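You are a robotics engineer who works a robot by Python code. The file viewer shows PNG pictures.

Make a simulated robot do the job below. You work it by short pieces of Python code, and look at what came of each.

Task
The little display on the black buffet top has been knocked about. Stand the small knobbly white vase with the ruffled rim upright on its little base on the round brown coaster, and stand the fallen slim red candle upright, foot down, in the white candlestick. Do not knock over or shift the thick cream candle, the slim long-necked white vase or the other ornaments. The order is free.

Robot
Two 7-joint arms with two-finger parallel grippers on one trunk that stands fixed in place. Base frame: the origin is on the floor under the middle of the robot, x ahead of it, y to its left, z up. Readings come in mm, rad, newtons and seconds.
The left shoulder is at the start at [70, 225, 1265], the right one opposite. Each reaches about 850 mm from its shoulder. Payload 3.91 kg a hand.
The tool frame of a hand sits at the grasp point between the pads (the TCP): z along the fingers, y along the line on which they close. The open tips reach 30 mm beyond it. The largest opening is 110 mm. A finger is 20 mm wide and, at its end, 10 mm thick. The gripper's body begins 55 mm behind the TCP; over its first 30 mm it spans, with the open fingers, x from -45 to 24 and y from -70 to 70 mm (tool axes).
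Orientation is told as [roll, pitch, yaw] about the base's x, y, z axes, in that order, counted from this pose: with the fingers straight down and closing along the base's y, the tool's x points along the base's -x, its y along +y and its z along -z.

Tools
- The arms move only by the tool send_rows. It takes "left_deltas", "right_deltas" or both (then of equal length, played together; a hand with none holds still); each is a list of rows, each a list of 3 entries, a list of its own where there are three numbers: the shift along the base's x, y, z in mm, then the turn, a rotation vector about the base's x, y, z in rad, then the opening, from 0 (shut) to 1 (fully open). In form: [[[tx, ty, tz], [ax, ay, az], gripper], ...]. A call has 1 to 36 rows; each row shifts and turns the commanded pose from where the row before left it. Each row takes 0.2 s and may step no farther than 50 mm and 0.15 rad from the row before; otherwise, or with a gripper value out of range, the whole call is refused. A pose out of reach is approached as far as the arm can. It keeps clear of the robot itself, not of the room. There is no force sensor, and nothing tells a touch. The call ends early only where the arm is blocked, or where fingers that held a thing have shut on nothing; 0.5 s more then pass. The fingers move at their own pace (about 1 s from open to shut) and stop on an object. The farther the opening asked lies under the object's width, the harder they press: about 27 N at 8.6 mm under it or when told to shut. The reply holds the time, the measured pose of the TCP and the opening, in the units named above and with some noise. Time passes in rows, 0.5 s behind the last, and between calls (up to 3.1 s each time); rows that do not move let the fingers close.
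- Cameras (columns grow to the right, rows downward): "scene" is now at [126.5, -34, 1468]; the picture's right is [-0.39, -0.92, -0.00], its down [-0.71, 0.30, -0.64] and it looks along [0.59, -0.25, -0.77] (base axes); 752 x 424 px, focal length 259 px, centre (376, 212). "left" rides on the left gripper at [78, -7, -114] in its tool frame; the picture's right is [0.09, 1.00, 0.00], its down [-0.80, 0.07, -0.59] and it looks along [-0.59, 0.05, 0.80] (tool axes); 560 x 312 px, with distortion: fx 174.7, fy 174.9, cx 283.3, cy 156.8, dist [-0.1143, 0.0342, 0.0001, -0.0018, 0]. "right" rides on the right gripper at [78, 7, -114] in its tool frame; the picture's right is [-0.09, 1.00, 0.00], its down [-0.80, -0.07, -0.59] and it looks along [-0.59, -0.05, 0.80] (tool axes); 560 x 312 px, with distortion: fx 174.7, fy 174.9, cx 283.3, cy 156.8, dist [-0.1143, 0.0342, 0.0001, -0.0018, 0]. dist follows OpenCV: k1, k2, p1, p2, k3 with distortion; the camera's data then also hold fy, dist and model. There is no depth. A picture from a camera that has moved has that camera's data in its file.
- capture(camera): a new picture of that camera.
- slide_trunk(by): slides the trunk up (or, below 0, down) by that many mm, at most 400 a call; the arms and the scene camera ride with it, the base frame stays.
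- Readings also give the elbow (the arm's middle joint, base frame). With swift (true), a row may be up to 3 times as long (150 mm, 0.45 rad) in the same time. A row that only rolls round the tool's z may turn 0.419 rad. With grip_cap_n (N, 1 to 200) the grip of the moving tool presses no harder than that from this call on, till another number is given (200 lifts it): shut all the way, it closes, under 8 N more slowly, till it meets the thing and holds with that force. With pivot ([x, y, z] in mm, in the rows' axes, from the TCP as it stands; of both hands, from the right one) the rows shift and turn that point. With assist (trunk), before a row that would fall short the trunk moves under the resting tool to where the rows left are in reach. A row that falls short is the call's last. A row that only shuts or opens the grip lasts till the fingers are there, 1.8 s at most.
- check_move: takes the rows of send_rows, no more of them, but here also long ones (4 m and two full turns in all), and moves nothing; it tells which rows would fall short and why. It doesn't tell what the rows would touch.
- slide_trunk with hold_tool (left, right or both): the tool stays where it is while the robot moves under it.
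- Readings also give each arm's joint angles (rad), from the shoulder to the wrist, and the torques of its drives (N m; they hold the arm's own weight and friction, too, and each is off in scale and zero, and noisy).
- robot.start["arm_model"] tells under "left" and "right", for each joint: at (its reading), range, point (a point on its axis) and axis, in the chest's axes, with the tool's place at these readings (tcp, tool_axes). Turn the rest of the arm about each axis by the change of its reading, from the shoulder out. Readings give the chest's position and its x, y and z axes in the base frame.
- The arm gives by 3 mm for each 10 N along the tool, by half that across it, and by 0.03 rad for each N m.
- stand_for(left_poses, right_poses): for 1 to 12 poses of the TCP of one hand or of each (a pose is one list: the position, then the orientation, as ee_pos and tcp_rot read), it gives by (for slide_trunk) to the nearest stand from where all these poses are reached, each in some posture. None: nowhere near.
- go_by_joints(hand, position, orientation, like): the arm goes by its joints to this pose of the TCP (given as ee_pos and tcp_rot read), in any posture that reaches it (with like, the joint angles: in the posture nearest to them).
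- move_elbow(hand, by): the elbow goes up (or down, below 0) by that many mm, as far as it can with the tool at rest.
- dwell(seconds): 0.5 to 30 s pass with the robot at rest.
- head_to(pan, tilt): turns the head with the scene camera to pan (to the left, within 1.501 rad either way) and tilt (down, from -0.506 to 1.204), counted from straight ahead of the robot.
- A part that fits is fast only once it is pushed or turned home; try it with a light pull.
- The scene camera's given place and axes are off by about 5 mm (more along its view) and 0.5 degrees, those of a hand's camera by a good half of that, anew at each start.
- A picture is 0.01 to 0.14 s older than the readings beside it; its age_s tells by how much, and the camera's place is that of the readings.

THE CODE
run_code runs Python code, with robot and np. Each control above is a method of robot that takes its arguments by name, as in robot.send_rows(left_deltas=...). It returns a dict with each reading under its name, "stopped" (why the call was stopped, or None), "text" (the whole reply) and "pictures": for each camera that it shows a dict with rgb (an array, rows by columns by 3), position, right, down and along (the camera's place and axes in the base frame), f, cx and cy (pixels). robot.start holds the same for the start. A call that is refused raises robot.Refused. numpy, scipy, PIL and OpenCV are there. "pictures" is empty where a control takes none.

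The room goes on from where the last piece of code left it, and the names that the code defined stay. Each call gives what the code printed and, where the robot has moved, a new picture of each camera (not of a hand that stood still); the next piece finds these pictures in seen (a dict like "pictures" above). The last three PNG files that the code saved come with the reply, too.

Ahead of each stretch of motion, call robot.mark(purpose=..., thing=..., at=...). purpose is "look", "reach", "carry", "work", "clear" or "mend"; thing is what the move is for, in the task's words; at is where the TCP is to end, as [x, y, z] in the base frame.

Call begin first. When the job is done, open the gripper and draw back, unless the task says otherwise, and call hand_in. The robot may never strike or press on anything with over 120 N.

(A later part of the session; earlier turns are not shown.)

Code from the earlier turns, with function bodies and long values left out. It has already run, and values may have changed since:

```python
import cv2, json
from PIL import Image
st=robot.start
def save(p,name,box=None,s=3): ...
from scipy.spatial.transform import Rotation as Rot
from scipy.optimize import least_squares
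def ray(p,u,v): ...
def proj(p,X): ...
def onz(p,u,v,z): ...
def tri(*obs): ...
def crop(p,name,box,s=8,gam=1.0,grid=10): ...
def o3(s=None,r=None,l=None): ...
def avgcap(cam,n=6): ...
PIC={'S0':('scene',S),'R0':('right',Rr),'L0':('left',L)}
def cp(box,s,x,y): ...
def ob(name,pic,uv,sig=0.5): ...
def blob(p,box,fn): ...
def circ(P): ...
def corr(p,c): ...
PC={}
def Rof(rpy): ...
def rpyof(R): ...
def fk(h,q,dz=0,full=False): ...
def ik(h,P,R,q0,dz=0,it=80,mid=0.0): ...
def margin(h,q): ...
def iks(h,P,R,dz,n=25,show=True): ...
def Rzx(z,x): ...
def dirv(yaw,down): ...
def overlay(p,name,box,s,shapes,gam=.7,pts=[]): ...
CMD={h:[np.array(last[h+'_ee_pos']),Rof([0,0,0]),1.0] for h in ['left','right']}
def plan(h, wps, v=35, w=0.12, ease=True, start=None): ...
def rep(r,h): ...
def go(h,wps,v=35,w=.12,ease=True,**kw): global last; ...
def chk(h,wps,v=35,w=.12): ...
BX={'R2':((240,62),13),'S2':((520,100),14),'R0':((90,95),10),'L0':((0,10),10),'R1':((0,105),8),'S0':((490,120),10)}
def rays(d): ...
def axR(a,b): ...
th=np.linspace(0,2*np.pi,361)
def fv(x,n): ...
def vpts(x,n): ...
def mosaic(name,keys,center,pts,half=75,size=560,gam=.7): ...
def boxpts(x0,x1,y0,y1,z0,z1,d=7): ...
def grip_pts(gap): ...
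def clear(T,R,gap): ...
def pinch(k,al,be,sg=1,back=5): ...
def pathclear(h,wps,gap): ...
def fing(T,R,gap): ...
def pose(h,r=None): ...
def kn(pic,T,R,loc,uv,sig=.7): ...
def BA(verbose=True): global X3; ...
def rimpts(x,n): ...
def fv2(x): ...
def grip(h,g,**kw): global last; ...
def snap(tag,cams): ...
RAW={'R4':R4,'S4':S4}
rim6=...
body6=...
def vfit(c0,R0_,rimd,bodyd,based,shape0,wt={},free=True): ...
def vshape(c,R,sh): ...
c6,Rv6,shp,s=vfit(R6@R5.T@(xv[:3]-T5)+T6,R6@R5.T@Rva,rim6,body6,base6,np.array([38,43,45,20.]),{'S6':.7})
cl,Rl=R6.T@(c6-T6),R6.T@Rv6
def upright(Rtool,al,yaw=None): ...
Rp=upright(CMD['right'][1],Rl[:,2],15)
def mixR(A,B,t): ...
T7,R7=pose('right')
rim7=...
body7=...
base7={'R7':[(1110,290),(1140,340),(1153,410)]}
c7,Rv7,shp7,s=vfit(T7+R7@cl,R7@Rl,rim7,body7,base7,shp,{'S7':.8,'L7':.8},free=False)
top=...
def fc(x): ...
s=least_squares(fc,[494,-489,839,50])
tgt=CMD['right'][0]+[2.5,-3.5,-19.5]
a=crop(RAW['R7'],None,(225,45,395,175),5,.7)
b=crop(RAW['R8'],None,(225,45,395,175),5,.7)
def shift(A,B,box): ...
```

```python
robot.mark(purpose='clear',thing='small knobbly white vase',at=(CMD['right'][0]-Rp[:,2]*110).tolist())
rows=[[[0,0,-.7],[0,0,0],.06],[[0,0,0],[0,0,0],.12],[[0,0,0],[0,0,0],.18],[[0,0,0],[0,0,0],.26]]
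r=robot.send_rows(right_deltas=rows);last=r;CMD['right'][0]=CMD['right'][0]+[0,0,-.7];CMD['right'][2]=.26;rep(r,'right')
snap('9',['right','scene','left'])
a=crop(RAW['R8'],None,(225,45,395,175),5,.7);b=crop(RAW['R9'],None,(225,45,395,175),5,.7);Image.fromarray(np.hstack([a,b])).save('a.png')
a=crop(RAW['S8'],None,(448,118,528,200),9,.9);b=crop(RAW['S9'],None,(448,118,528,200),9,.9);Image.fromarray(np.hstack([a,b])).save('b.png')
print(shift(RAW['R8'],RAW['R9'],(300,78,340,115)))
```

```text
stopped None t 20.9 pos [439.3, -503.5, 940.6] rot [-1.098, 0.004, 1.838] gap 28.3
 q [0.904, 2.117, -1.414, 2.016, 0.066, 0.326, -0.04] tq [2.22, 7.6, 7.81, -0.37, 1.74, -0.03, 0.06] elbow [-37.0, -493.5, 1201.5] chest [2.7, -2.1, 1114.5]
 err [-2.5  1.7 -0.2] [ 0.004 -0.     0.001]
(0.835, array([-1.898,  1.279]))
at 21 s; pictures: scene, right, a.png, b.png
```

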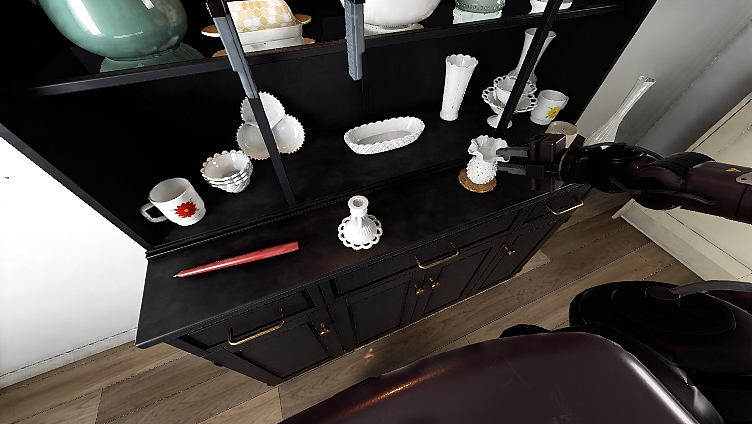

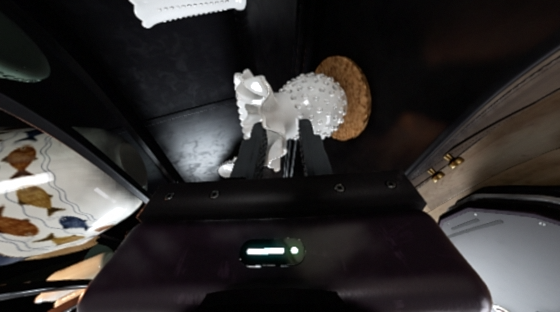

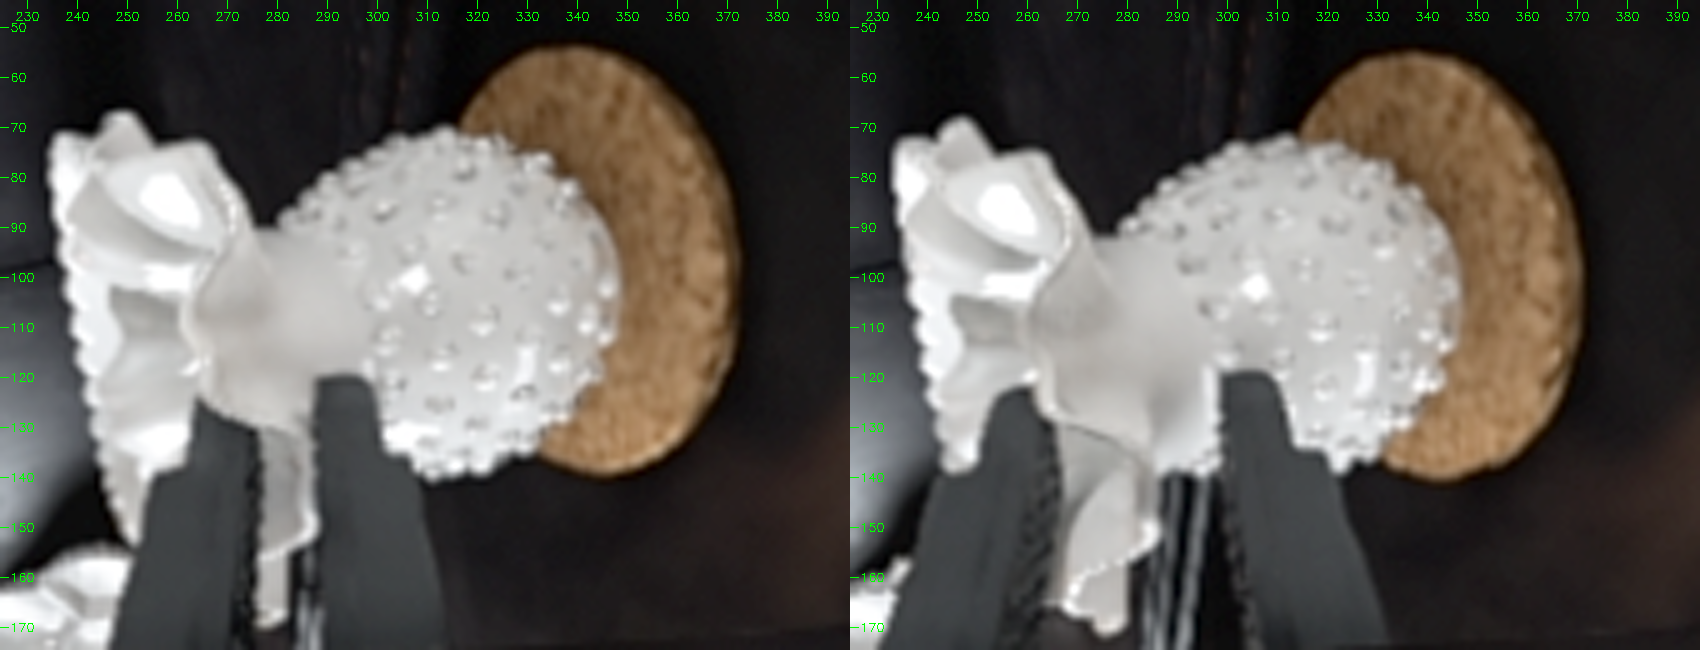

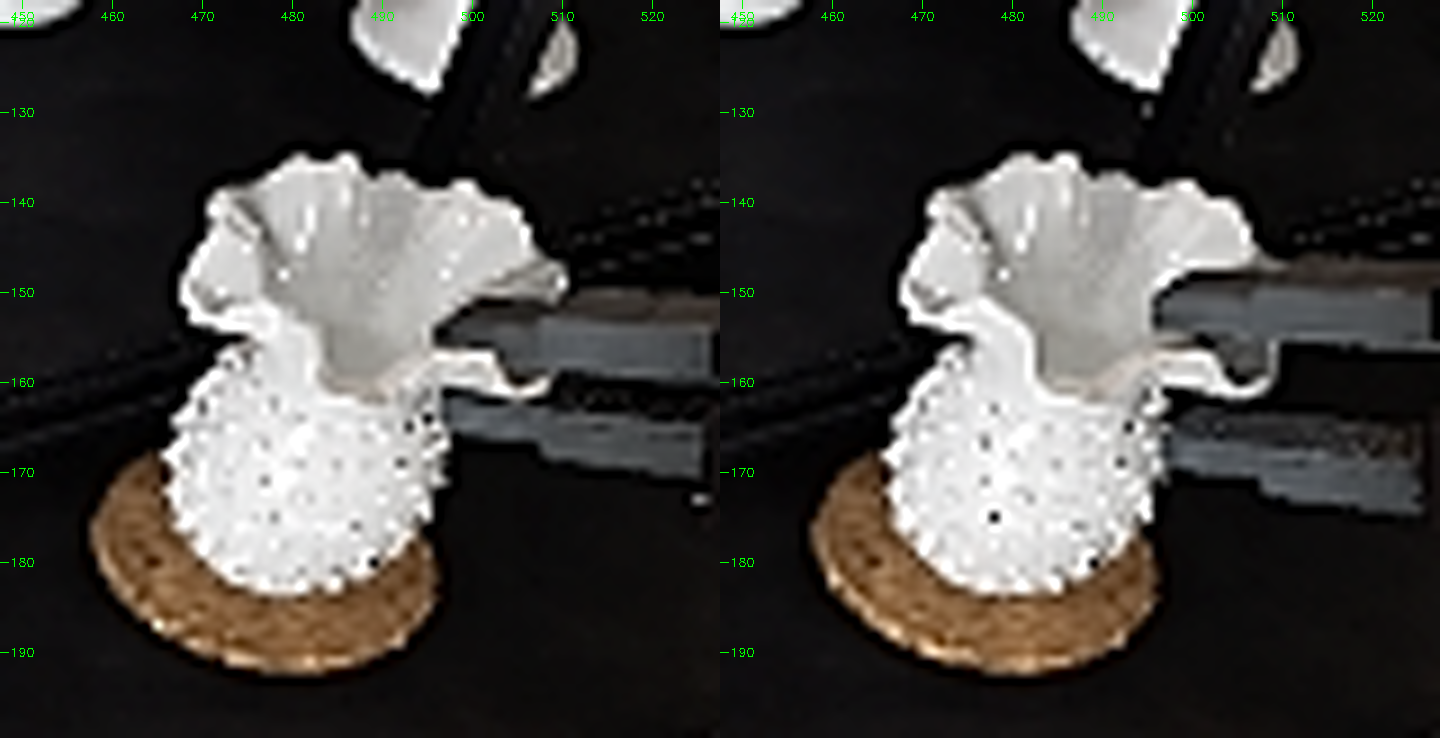

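```python
tgt=CMD['right'][0]-Rp[:,2]*115+[0,0,2]
robot.mark(purpose='clear',thing='small knobbly white vase',at=tgt.tolist())
r=go('right',[(tgt,None,.3)],v=22)
snap('10',['right','scene','left'])
F,Tt=X3['foot'],X3['tip'];ca=(Tt-F)/np.linalg.norm(Tt-F);print(F,Tt,ca,np.linalg.norm(Tt-F))
# candle width profile from scene and left pictures
from scipy.ndimage import map_coordinates
def prof(p,P0,P1,ss,half=18):
    a=(P1-P0)/np.linalg.norm(P1-P0);out=[]
    for s_ in ss:
        C=P0+a*s_;n=np.cross(a,C-p['position']);n/=np.linalg.norm(n);t=np.linspace(-half,half,181)
        uv=proj(p,C+t[:,None]*n);v=map_coordinates(p['rgb'][...,0].astype(float),[uv[:,1],uv[:,0]],order=3)
        bg=np.median(np.r_[v[:15],v[-15:]]);thr=bg+.42*(np.median(v[70:110])-bg);i=np.where(v>thr)[0]
        out.append((s_,round(t[i[-1]]-t[i[0]],1),round((t[i[-1]]+t[i[0]])/2,1)))
    return np.array(out)
for k in ['S10','L10']: print(prof(PC[k],F,Tt,[4,10,20,30,40,60,80,100,130,160,200,225]).T)
```

```text
7 rows
stopped None t 22.7 pos [341.4, -530.6, 997.6] rot [-1.097, 0.003, 1.835] gap 31.4
 q [0.965, 2.475, -1.487, 2.11, 0.094, 0.59, -0.026] tq [-1.83, 5.89, 7.53, -1.94, 1.55, 0.03, 0.1] elbow [-113.8, -427.7, 1243.4] chest [2.0, -1.8, 1115.0]
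 err [-1.6  1.   2.3] [ 0.005  0.001 -0.002]
[467.756   2.467 846.908] [493.994 243.071 842.285] [ 0.108  0.994 -0.019] 242.07437565949155
[[  4.   10.   20.   30.   40.   60.   80.  100.  130.  160.  200.  225. ]
 [ 17.   18.4  18.6  18.8  18.8  20.   18.4  17.4  18.2  15.   12.8  10.8]
 [  1.1   1.2   1.1   1.    1.    0.6   0.8   0.9   0.1   0.3   0.4  -0.2]]
[[  4.   10.   20.   30.   40.   60.   80.  100.  130.  160.  200.  225. ]
 [ 19.4  17.8  17.4  17.8  17.4  17.4  16.2  15.2  13.6  13.   11.6  11. ]
 [ -0.7   0.3   0.9   0.9   0.9   0.3   0.3  -0.2  -0.2  -0.5  -1.2  -1.7]]
at 23 s; pictures: scene, right
```

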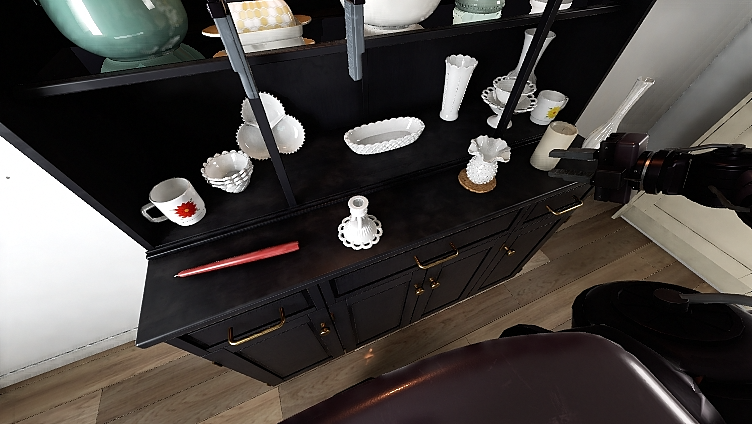

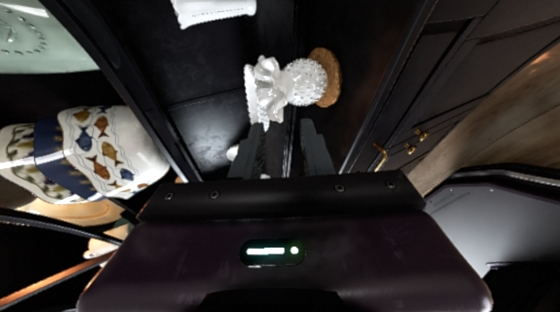

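```python
def planeline(p,a,b):
    o,d1=ray(p,*a);_,d2=ray(p,*b);n=np.cross(d1,d2);return n/np.linalg.norm(n),o
# shelf front edge (line along y) from S0 and S1; mullion (vertical line)
n0,o0=planeline(PC['S0'],cp((0,0),2.5,300,438),cp((0,0),2.5,1290,212));n1,o1=planeline(PC['S1'],(40,86),(530,14))
for y in [100]:
    A=np.array([[n0[0],n0[2]],[n1[0],n1[2]]]);b=[n0@o0-n0[1]*y,n1@o1-n1[1]*y];print('shelf x,z',np.linalg.solve(A,b))
print('mullion',onz(PC['S1'],*cp((125,185),6,1010,135),852),'side post',onz(PC['S1'],*cp((125,185),6,160,388),852))
T_,R_=pose('right',st)
def rect(x0,x1,y,z): return np.array([[x0,-y,z],[x1,-y,z],[x1,y,z],[x0,y,z],[x0,-y,z]])
overlay(PC['S0'],'a.png',(510,0,752,160),6,[],.5,pts=[rect(-45,24,70,-55)@R_.T+T_,rect(-45,24,70,-85)@R_.T+T_,rect(-45,24,70,-115)@R_.T+T_])
TH=np.radians(20);dn=np.array([0,0,-1.]);dn-=ca*(dn@ca);dn/=np.linalg.norm(dn)
Rc=Rzx(dn*np.cos(TH)-ca*np.sin(TH),-ca);Gc=F+ca*75
Tc=Gc-Rc[:,2]*25;print(Tc,rpyof(Rc),clear(Tc,Rc,45),(grip_pts(45)@Rc.T+Tc)[:,2].min())
al=Rc.T@ca;fl=Rc.T@(F-Tc);SO=X3['socket']
CMD['left'][0]=np.array(last['left_ee_pos'])
w1=[([452,95,1010],Rc,.45),(Tc-Rc[:,2]*55+[-3,0,0],Rc,.42)]
for yaw in [-45,-60,-75]:
    Ri=upright(Rc,al,yaw);Ti=SO-Ri@fl
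    chk('left',w1+[(Tc,Rc,.4),(Tc+[-10,0,70],Rc,0),(Ti+[0,0,50],Ri,0),(Ti+[0,0,-25],Ri,0),(Ti+[0,0,-25]-Ri[:,2]*100,Ri,.4)],v=60,w=.25)
```

```text
shelf x,z [ 606.463 1166.745]
mullion [573.55   -8.402 852.   ] side post [571.764 288.107 852.   ]
[476.861  85.956 868.8  ] [0.    0.368 1.462] {'cream': 705, 'slim': 869, 'table': 3, 'hutch': 4} 837.2115068296538
25 left hand would fall short: row 21, 22, 23, 24, 25 (row 21: joint 1, 7 at its end (1 is at the shoulder); short by 2.0 mm and 0.105 rad; another posture of the arm reaches the last pose; with assist the robot looks for a place from which the rows are in reach)
25 left hand would fall short: row 20, 21, 22, 23, 24, 25 (row 20: joint 1, 3, 7 at its end (1 is at the shoulder); short by 11.0 mm and 0.175 rad; another posture of the arm reaches the last pose; with assist the robot looks for a place from which the rows are in reach)
26 left hand would fall short: row 19, 20, 21, 22, 23, 24, 25, 26 (row 19: joint 3, 7 at its end (1 is at the shoulder); short by 10.0 mm and 0.122 rad; another posture of the arm reaches the last pose; with assist the robot looks for a place from which the rows are in reach)
at 23 s; pictures: scene, a.png
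```

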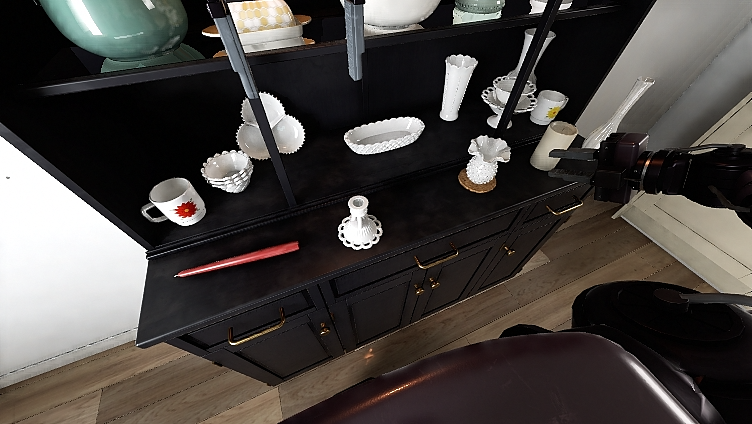

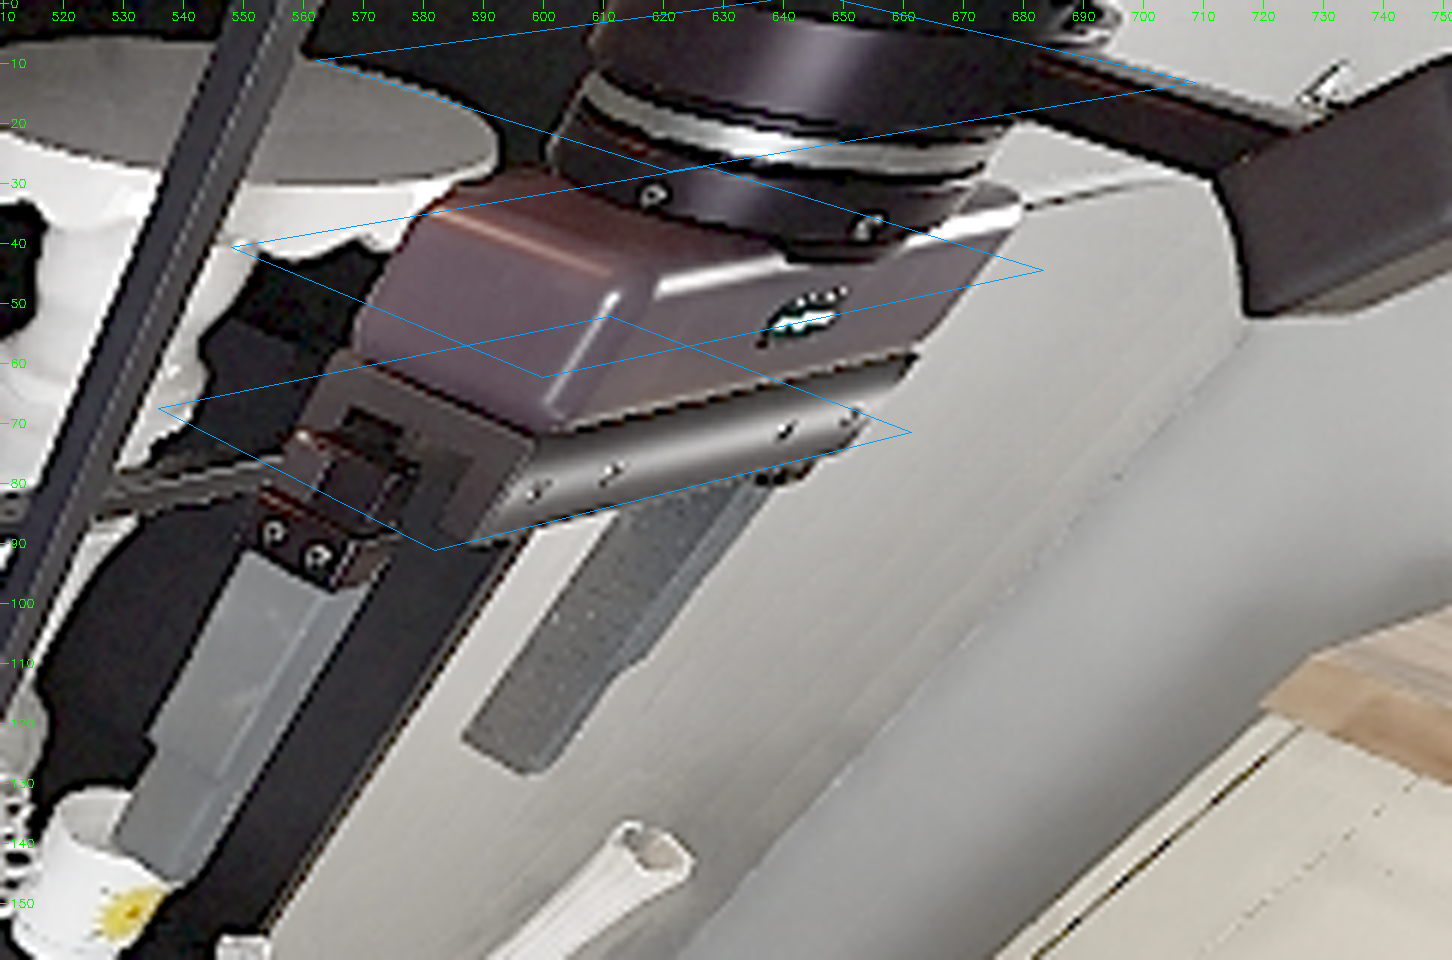

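```python
def swingtwist(A,B,ts,tw,sign):
    ax=np.cross(A[:,2],B[:,2]);ang=np.arccos(A[:,2]@B[:,2]);sw=ax/np.linalg.norm(ax)*ang
    M=(Rot.from_rotvec(sw).as_matrix()@A).T@B;t=np.arctan2(M[1,0],M[0,0])
    if t*sign<0:t+=sign*2*np.pi
    return [Rot.from_rotvec(sw*a).as_matrix()@A@Rot.from_euler('z',t*b).as_matrix() for a,b in zip(ts,tw)],t
def carry_wps(Tc,Rc,Ti,Ri):
    Rs,t=swingtwist(Rc,Ri,[0,.15,.55,.95],[.02,.35,.7,.97],-1)
    return [(Tc+[-8,0,55],Rs[0],0),([440,55,1010],Rs[1],0),([440,-15,1065],Rs[2],0),(Ti+[-3,22,48],Rs[3],0),(Ti+[0,0,18],Ri,0)],t
Ri=upright(Rc,al,-85);Ti=SO-Ri@fl
w2,t=carry_wps(Tc,Rc,Ti,Ri);print(t,Ti)
chk('left',w1+[(Tc,Rc,.4)]+w2+[(Ti+[0,0,-25],Ri,0),(Ti+[0,0,-25]-Ri[:,2]*100,Ri,.4)],v=60,w=.25)
rows,_=plan('left',w1+[(Tc,Rc,.4)]+w2,35,.14);p,R=CMD['left'][0].copy(),CMD['left'][1];q=np.array(last['left_joint angles'])
for i,(d,w,g) in enumerate(rows):
    p=p+d;R=Rot.from_rotvec(w).as_matrix()@R;q,e=ik('left',p,R,q,-150,it=26,mid=.05);pts=fk('left',q,-150,True)[2]
    if i%2==0:print(i,p.round(),'foot',(p+R@fl).round(),'tip',(p+R@(fl+al*248)).round(),'maxx',(grip_pts(20)@R.T+p)[:,0].max().round(),q.round(1),'el',pts[3].round(),'wr',pts[5].round())
```

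```text
-3.2924912335390126 [ 455.701 -111.603 1017.045]
27 every row is in reach
0 [ 437.  -66. 1214.] foot [ 366.  -70. 1164.] tip [ 600.  -57. 1246.] maxx 490.0 [ 2.9 -0.2 -2.5  1.3 -0.1  1.5 -2.5] el [ 157.  160. 1394.] wr [ 439.  -64. 1404.]
2 [ 438.  -24. 1193.] foot [ 368.  -47. 1147.] tip [ 594.   26. 1215.] maxx 510.0 [ 2.9 -0.1 -2.5  1.5 -0.1  1.5 -2.3] el [ 155.  198. 1401.] wr [ 448.  -11. 1382.]
4 [ 439.   16. 1161.] foot [ 376.  -28. 1120.] tip [ 578.  106. 1172.] maxx 527.0 [ 2.9  0.1 -2.5  1.6 -0.3  1.4 -2.2] el [ 160.  238. 1401.] wr [ 455.   41. 1348.]
6 [ 442.   48. 1121.] foot [ 390.  -13. 1087.] tip [ 553.  172. 1120.] maxx 537.0 [ 2.8  0.2 -2.5  1.7 -0.5  1.2 -2.2] el [ 178.  285. 1389.] wr [ 459.   87. 1306.]
8 [ 445.   73. 1076.] foot [ 410.   -1. 1047.] tip [ 520.  221. 1063.] maxx 539.0 [ 2.7  0.4 -2.4  1.8 -0.7  1.  -2.1] el [ 206.  337. 1358.] wr [ 461.  125. 1258.]
10 [ 450.   91. 1027.] foot [ 434.    9. 1003.] tip [ 483.  252. 1003.] maxx 534.0 [ 2.5  0.6 -2.2  1.9 -0.9  0.8 -1.9] el [ 234.  385. 1310.] wr [ 460.  155. 1205.]
12 [464. 102. 968.] foot [455.  19. 946.] tip [482. 265. 941.] maxx 544.0 [ 2.3  0.7 -2.2  1.9 -0.9  0.6 -1.9] el [ 261.  404. 1265.] wr [ 472.  170. 1145.]
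14 [477.  99. 895.] foot [467.  16. 874.] tip [494. 262. 869.] maxx 556.0 [ 2.1  0.7 -2.1  1.8 -0.9  0.5 -2. ] el [ 291.  401. 1220.] wr [ 484.  167. 1073.]
16 [472.  86. 902.] foot [466.   2. 881.] tip [483. 250. 876.] maxx 550.0 [ 2.   0.7 -2.   1.8 -1.   0.5 -2. ] el [ 297.  401. 1209.] wr [ 480.  154. 1080.]
18 [462.  84. 947.] foot [471.   1. 926.] tip [439. 246. 919.] maxx 543.0 [ 2.   0.7 -1.9  1.9 -1.1  0.5 -1.7] el [ 287.  411. 1211.] wr [ 471.  156. 1123.]
20 [453.  78. 972.] foot [480.  -2. 950.] tip [386. 228. 945.] maxx 537.0 [ 2.   0.8 -1.8  1.9 -1.1  0.5 -1.4] el [ 283.  418. 1207.] wr [ 462.  156. 1145.]
22 [445.  69. 990.] foot [488.  -3. 966.] tip [341. 197. 970.] maxx 538.0 [ 2.   0.8 -1.7  1.9 -1.2  0.5 -1.1] el [ 281.  422. 1203.] wr [ 453.  152. 1160.]
24 [ 440.   58. 1006.] foot [497.  -1. 978.] tip [306. 156. 997.] maxx 545.0 [ 2.   0.8 -1.6  1.9 -1.2  0.5 -0.8] el [ 282.  422. 1201.] wr [ 445.  147. 1174.]
26 [ 440.   46. 1022.] foot [505.  -1. 988.] tip [ 287.  112. 1029.] maxx 553.0 [ 1.9  0.8 -1.6  1.9 -1.2  0.6 -0.5] el [ 283.  423. 1196.] wr [ 448.  146. 1184.]
28 [ 440.   32. 1039.] foot [508.  -4. 998.] tip [ 280.   64. 1067.] maxx 553.0 [ 1.9  0.8 -1.5  1.9 -1.1  0.6 -0.3] el [ 284.  424. 1188.] wr [ 449.  144. 1192.]
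30 [ 440.   15. 1054.] foot [ 507.   -9. 1004.] tip [ 282.   16. 1106.] maxx 555.0 [ 1.9  0.8 -1.4  1.9 -1.1  0.6  0.1] el [ 287.  425. 1179.] wr [ 447.  140. 1197.]
32 [ 440.   -3. 1063.] foot [ 503.  -17. 1005.] tip [ 295.  -31. 1140.] maxx 550.0 [ 1.8  0.8 -1.4  1.9 -1.   0.5  0.4] el [ 289.  426. 1167.] wr [ 440.  132. 1196.]
34 [ 440.  -22. 1065.] foot [494. -30. 997.] tip [ 318.  -67. 1168.] maxx 540.0 [ 1.7  0.8 -1.3  2.  -0.9  0.4  0.6] el [ 294.  424. 1151.] wr [ 436.  124. 1187.]
36 [ 443.  -40. 1065.] foot [483. -49. 988.] tip [ 352.  -89. 1195.] maxx 529.0 [ 1.6  0.8 -1.3  2.  -0.9  0.4  0.9] el [ 299.  422. 1130.] wr [ 441.  117. 1172.]
38 [ 447.  -61. 1065.] foot [472. -73. 983.] tip [ 393. -105. 1216.] maxx 523.0 [ 1.5  0.7 -1.2  2.  -0.8  0.3  1.1] el [ 304.  416. 1107.] wr [ 442.  106. 1155.]
40 [ 452.  -87. 1065.] foot [ 462. -106.  981.] tip [ 436. -120. 1227.] maxx 520.0 [ 1.4  0.7 -1.2  2.  -0.7  0.2  1.4] el [ 311.  404. 1083.] wr [ 439.   87. 1139.]
42 [ 456. -112. 1035.] foot [ 458. -135.  951.] tip [ 458. -135. 1199.] maxx 522.0 [ 1.3  0.6 -1.2  1.9 -0.6  0.1  1.4] el [ 317.  388. 1053.] wr [ 440.   66. 1100.]
at 23 s; pictures: scene
```

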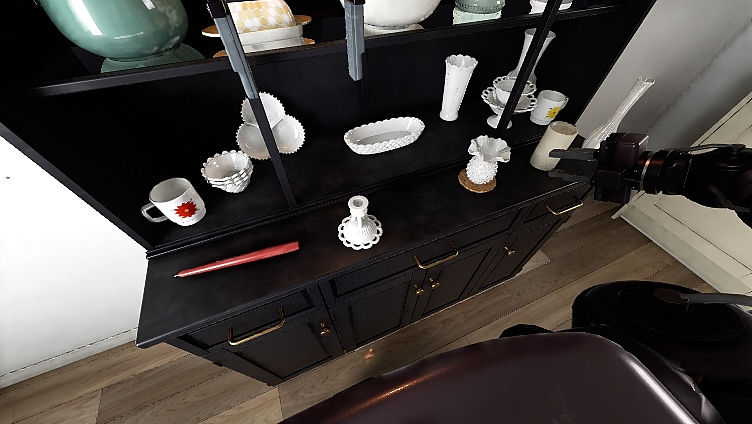

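```python
w1=[([448,90,1020],mixR(CMD['left'][1],Rc,.92),.48),(Tc-Rc[:,2]*50+[-2,0,0],Rc,.42)]
robot.mark(purpose='reach',thing='slim red candle',at=Tc.tolist())
r=go('left',w1,v=35,w=.13)
snap('11',['left','scene'])
T11,R11=pose('left')
t_=np.c_[np.cos(th),np.sin(th),0*th]
overlay(PC['L11'],'a.png',(180,0,390,200),6,[],.7,pts=[np.array([F,Tt]),F[None],SO+t_*10.5,SO+t_*21]+fing(T11,R11,last['left_finger_gap']))
overlay(PC['S11'],'b.png',(150,130,400,300),6,[],.7,pts=[np.array([F,Tt]),F[None],SO+t_*10.5,SO+t_*21]+fing(T11,R11,last['left_finger_gap']))
```

```text
16 rows
stopped None t 27.0 pos [476.3, 105.3, 918.1] rot [-0.004, 0.37, 1.46] gap 45.8
 q [2.19, 0.677, -2.224, 1.869, -0.84, 0.555, -1.979] tq [15.59, -2.16, 7.49, -3.02, 0.62, 0.14, 0.06] elbow [275.2, 402.2, 1245.6] chest [3.0, -1.6, 1113.5]
 err [-0.5  1.5  2.7] [-0.002 -0.004 -0.001]
at 27 s; pictures: scene, left, a.png, b.png
```

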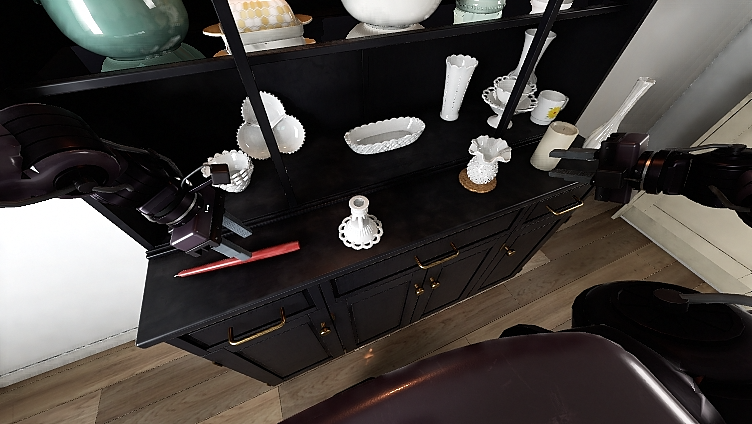

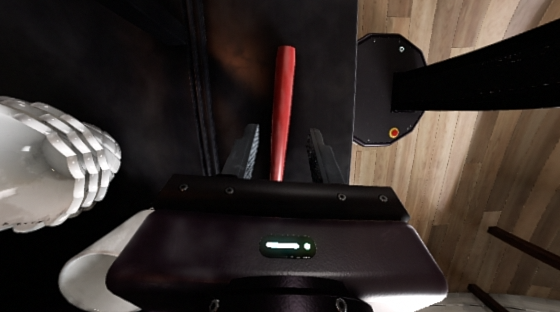

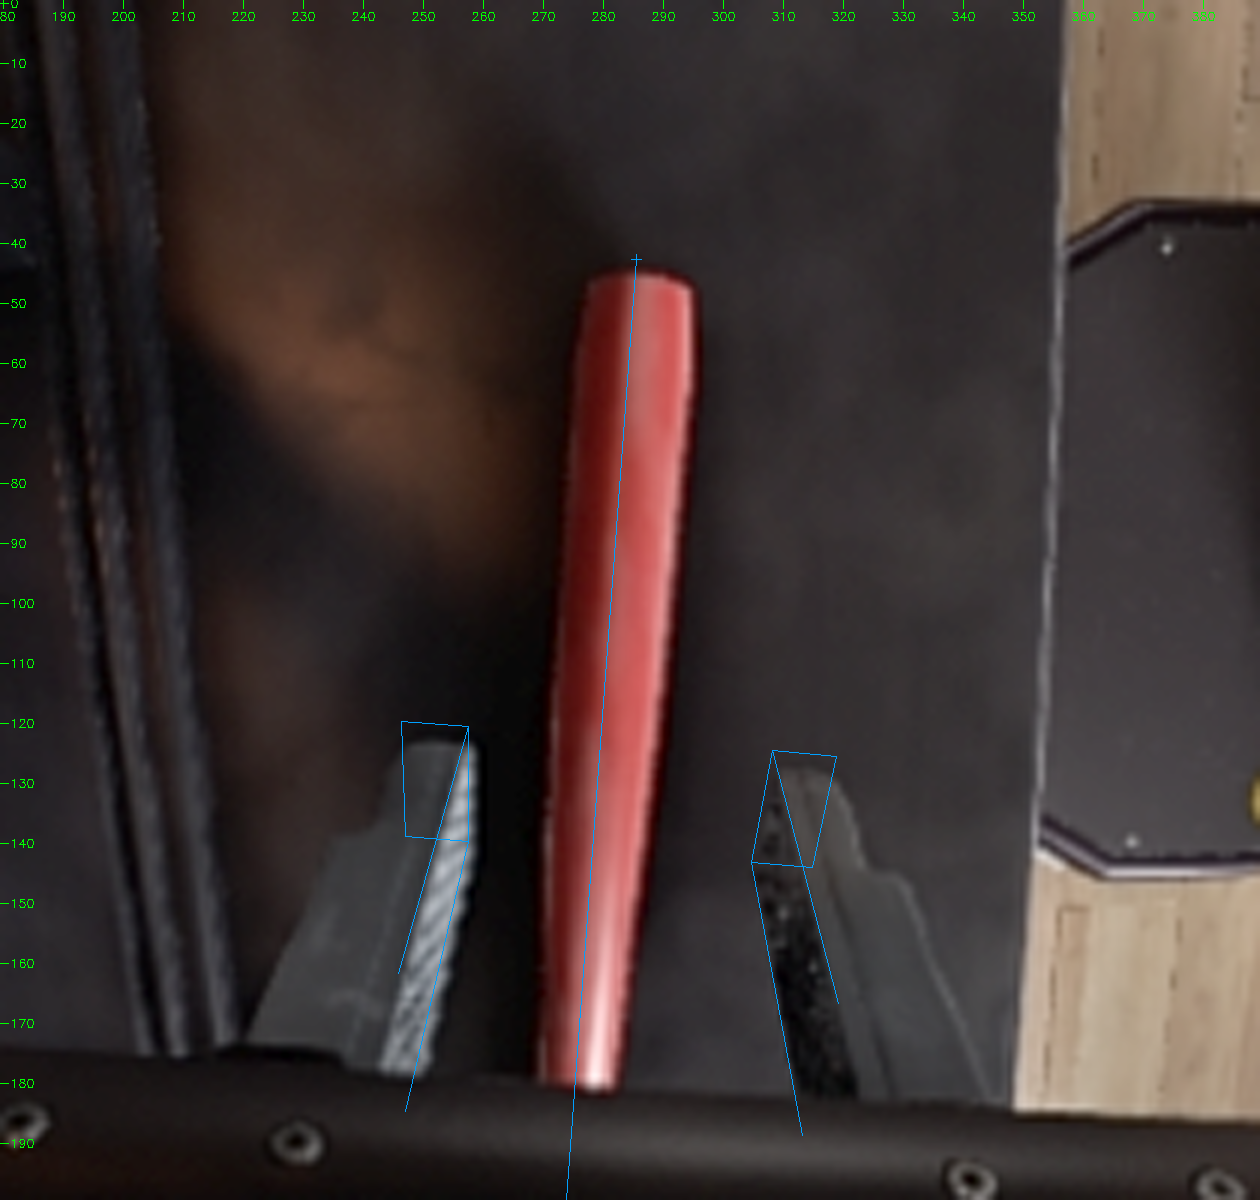

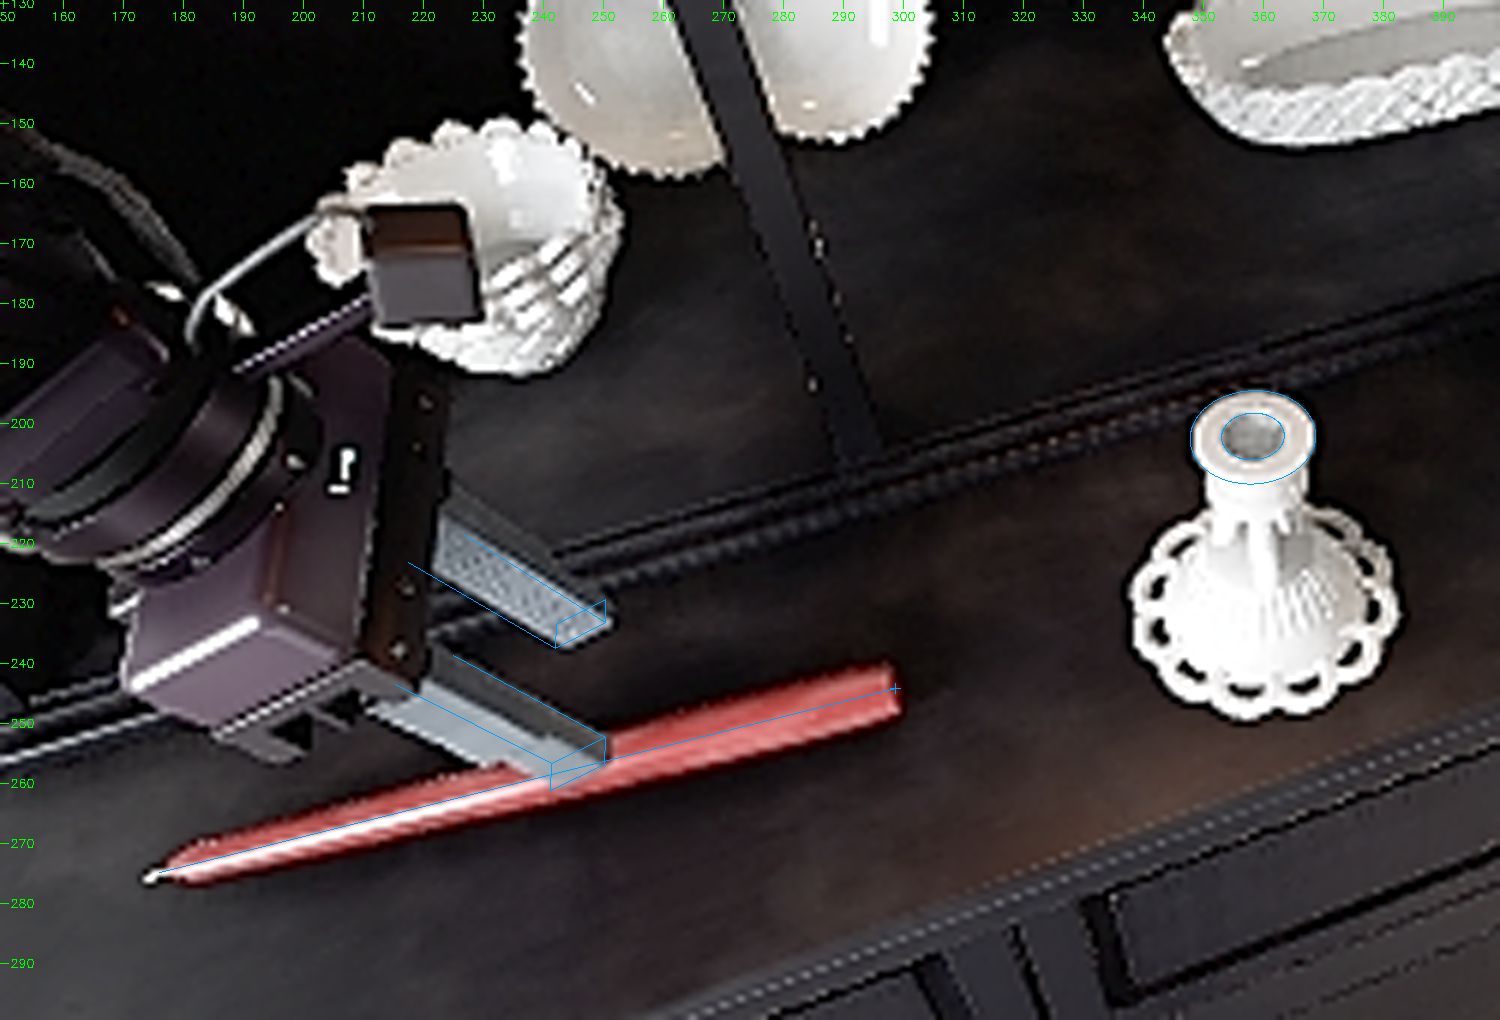

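```python
PIC['L11']=('left',RAW['L11']);PIC['S11']=('scene',RAW['S11'])
g=45.8/2;b=(180,0)
kn('L11',T11,R11,[10,-g,30],cp(b,6,476,742));kn('L11',T11,R11,[-10,-g,30],cp(b,6,477,852),1);kn('L11',T11,R11,[10,g,30],cp(b,6,775,765));kn('L11',T11,R11,[-10,g,30],cp(b,6,755,872),1.2)
ob('foot','L11',cp(b,6,638,284))
b=(150,130)
kn('S11',T11,R11,[10,-g,30],cp(b,6,613,622));kn('S11',T11,R11,[-10,-g,30],cp(b,6,565,648))
ob('foot','S11',cp(b,6,897,689));ob('socket','S11',cp(b,6,1253,436));ob('tip','S11',cp(b,6,165,871),.8)
BA(False)
F,Tt,SO=X3['foot'],X3['tip'],X3['socket'];ca=(Tt-F)/np.linalg.norm(Tt-F)
# candle centre line from edges in L11 and S11
for v,(a,b) in {300:(583,696),400:(568,693),600:(555,675),800:(545,655),1070:(538,620)}.items():
    A,B=[onz(PC['L11'],*cp((180,0),6,u,v),846) for u in (a,b)];C=(A+B)/2;s_=(C-F)@ca;print(round(s_),np.linalg.norm(A-B).round(1),(C-F-ca*s_).round(1))
```

```text
cost 33.893945193614826 284 129
scene [-2.525 -0.232 -6.277] [ 2.522  2.412 -4.584]
left [ 1.634 -0.8   -2.934] [ 3.007 -3.009  2.32 ]
right [1.803 0.414 5.345] [-5.272 -0.575 -3.873]
BL [559.5 302.2 844.7] [2.  2.4 2.7] 
FL [383.4 306.4 833.7] [1.2 1.6 1.4] 
FR [ 382.1 -931.4  833.9] [1.9 3.1 1.5] 
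coaster [ 494.3 -488.5  837.5] [1.4 1.3 1.7] 
flower [603.6 199.  904.1] [2.8 1.9 3. ] 
foot [468.    4.1 845.8] [0.6 0.6 1.2] 
knobL [372.9  19.3 541.5] [1.7 1.8 4.9] 
knobR [ 373.3 -647.   541.5] [2.5 3.6 4.9] 
sbase [ 457.3 -134.   837. ] [1.1 0.9 2.3] 
slimtop [ 416.1 -873.7 1055.1] [2.6 6.3 3.2] 
socket [ 457.8 -134.2  933.1] [0.9 0.7 1.3] 
tip [494.2 245.1 841.7] [1.4 1.6 1.9] 
wick [ 485.1 -717.8  942.6] [1.9 2.8 2.4] 
[('R3', [1.1, -0.2]), ('R3', [-0.4, 0.2]), ('R2', [0.6, -0.4]), ('R2', [-0.6, -0.1]), ('R2', [1.3, 1.4]), ('R2', [-0.6, -0.6]), ('R0', [-0.7, -0.4]), ('R0', [-0.3, 0.8]), ('R0', [0.2, -0.1]), ('R0', [-0.2, 0.1]), ('L0', [0.7, 0.4]), ('L0', [0.6, 0.7]), ('L0', [-0.4, 0.0]), ('L11', [-0.4, -0.6]), ('L11', [-0.7, -0.0]), ('L11', [0.0, -0.5]), ('L11', [-0.1, 0.1]), ('S11', [-0.1, -0.2]), ('S11', [-0.5, -0.3])]
3 20.7 [-0.5  0.1  0.3]
21 23.1 [-0.3  0.   0.6]
57 22.9 [-0.2  0.   1.2]
95 21.8 [-0.1  0.   1.8]
153 17.4 [0.1 0.  2.8]
at 27 s; pictures: none, as the robot has not moved
```

```python
Gc=F+ca*75;Tc=Gc-Rc[:,2]*26;print(Tc)
robot.mark(purpose='reach',thing='slim red candle',at=Tc.tolist())
r=go('left',[(Tc+[.3,-1,-1.3],Rc,.36)],v=13)
T_,R_=pose('left');print(T_-Tc)
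if abs(T_-Tc).max()<2.2:
    r=grip('left',0.0)
snap('12',['left','scene'])
T12,R12=pose('left')
overlay(PC['L12'],'a.png',(180,0,390,200),5,[],.7,pts=[np.array([F,F+ca*130]),F[None]])
overlay(PC['S12'],'b.png',(150,180,330,310),7,[],.7,pts=[np.array([F,Tt]),F[None]])
```

```text
[477.088  87.909 868.767]
6 rows
stopped None t 28.5 pos [476.8, 87.9, 868.4] rot [0.003, 0.367, 1.46] gap 39.8
 q [2.054, 0.627, -2.206, 1.838, -0.794, 0.456, -1.976] tq [16.38, -1.56, 7.47, -2.22, 0.75, 0.0, 0.09] elbow [301.2, 386.4, 1221.3] chest [3.2, -1.8, 1113.3]
 err [-0.6  1.   0.9] [ 0.001  0.003 -0.003]
[-0.288 -0.009 -0.367]
stopped None t 29.3 pos [477.2, 88.4, 867.9] rot [0.004, 0.367, 1.46] gap 18.9
 q [2.054, 0.627, -2.208, 1.834, -0.794, 0.456, -1.977] tq [16.05, -1.35, 7.67, -2.27, 0.7, 0.13, 0.08] elbow [301.2, 386.4, 1221.3] chest [3.1, -1.6, 1113.3]
 err [-0.2  1.5  0.4] [ 0.002  0.004 -0.004]
at 29 s; pictures: scene, left, a.png, b.png
```

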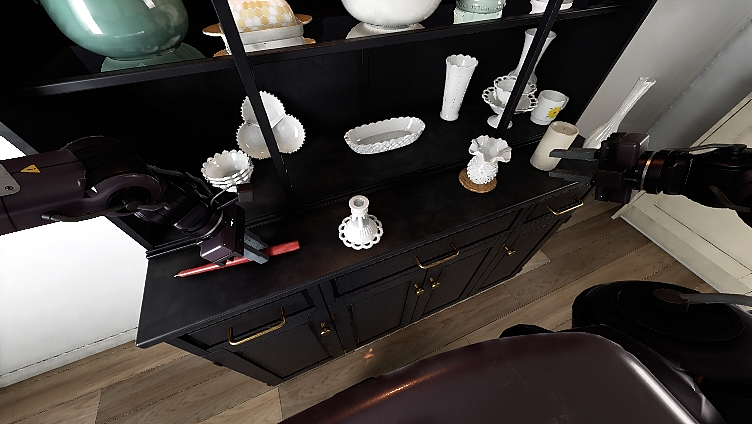

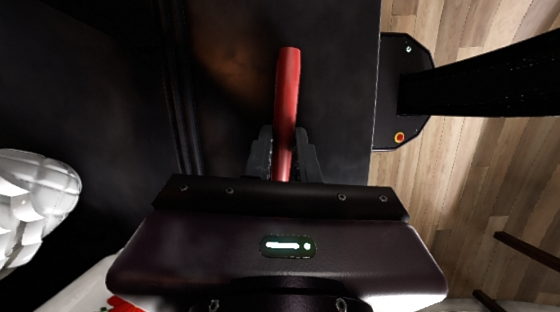

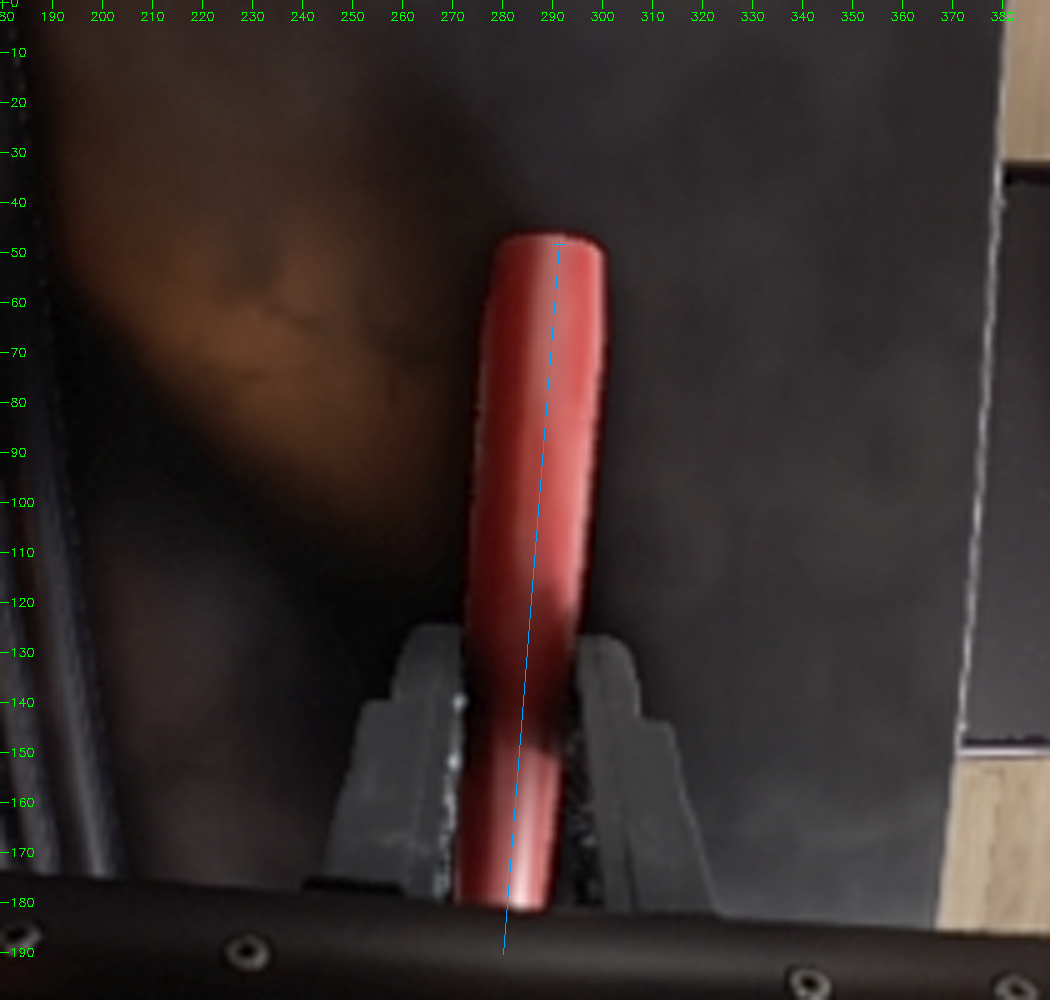

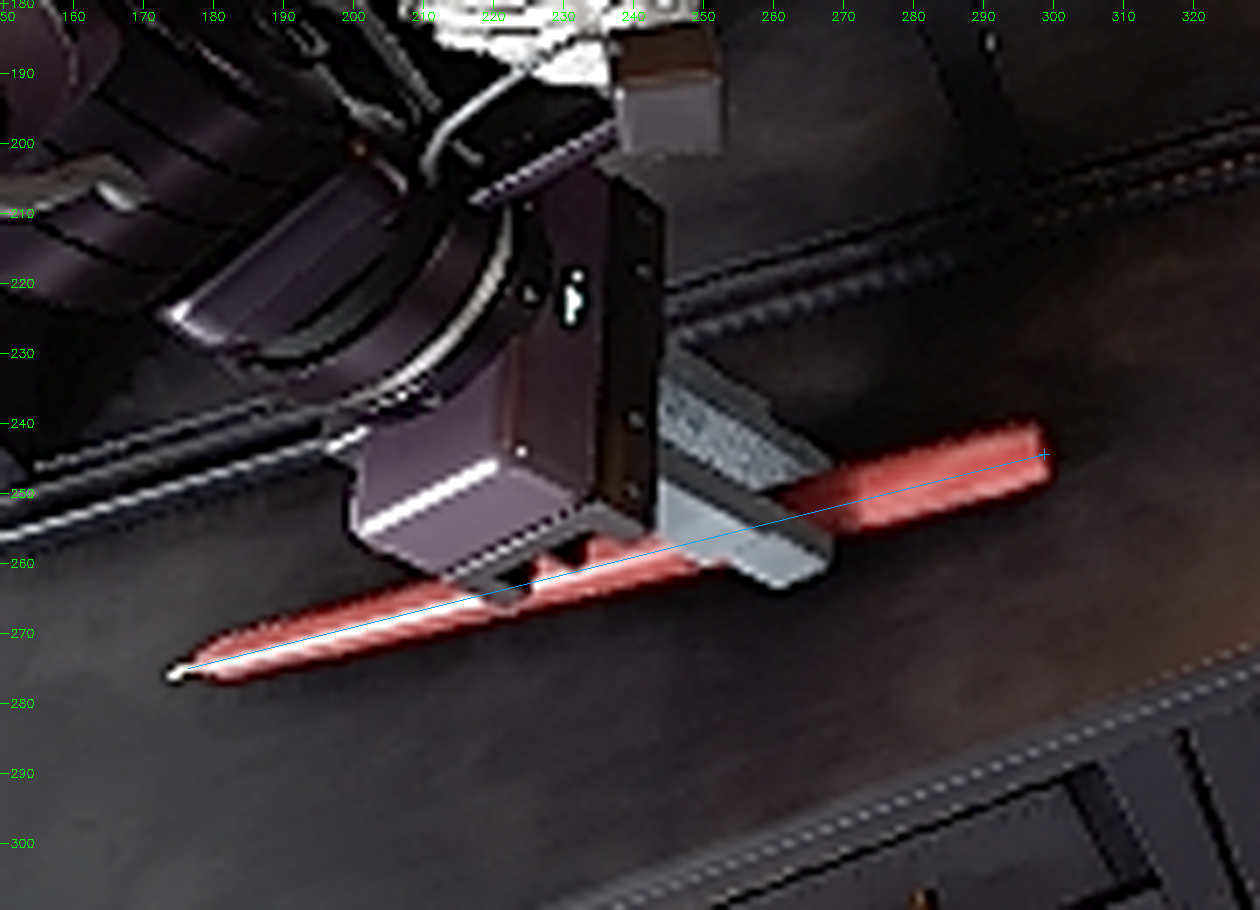

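```python
al=R12.T@ca;fl=R12.T@(F+[1,-.5,0]-T12);print(al,fl)
Ri=upright(Rc,al,-85);Ti=SO-Ri@fl
Rs,t=swingtwist(Rc,Ri,[0,.15,.55,.95],[.02,.35,.7,.97],-1)
w2=[(Tc+[-10,0,55],Rs[0],0),([422,55,1005],Rs[1],0),([424,-15,1058],Rs[2],0),(Ti+[-4,20,42],Rs[3],0),(Ti+[0,-1,11],Ri,0)]
rows,_=plan('left',w2,28,.135);c=robot.check_move(left_deltas=rows)['text'];print(len(rows),c)
if 'every row' in c:
    robot.mark(purpose='carry',thing='slim red candle',at=(Ti+[0,0,-22]).tolist())
    r=go('left',w2,v=28,w=.135)
    snap('13',['left','scene','right'])
    T13,R13=pose('left');f13=T13+R13@fl;a13=R13@al;print(f13,a13,SO)
    pts=[np.array([f13,f13+a13*242]),f13+t_*9.5,SO+t_*10.5,SO+t_*21]
    overlay(PC['L13'],'a.png',(240,0,340,90),12,[],.9,pts=pts)
    overlay(PC['S13'],'b.png',(290,20,420,260),5,[],.7,pts=pts)
    crop(RAW['S13'],'c.png',(335,165,380,220),20,1)
```

```text
[-0.939  0.004 -0.343] [71.621 -1.415 51.222]
29 every row is in reach
29 rows
stopped None t 35.6 pos [455.3, -111.5, 1028.9] rot [0.008, -1.223, -1.495] gap 18.8
 q [1.492, 0.691, -1.456, 1.96, -0.443, 0.194, 1.463] tq [16.22, -0.33, 9.74, 0.6, 1.93, 0.02, 0.08] elbow [312.3, 399.7, 1100.0] chest [2.2, -2.1, 1115.0]
 err [-1.5  0.1 -0.1] [-0.002  0.001 -0.002]
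[ 456.097 -135.262  944.106] [0.001 0.002 1.   ] [ 457.768 -134.177  933.113]
at 36 s; pictures: scene, left, a.png, b.png, c.png
```

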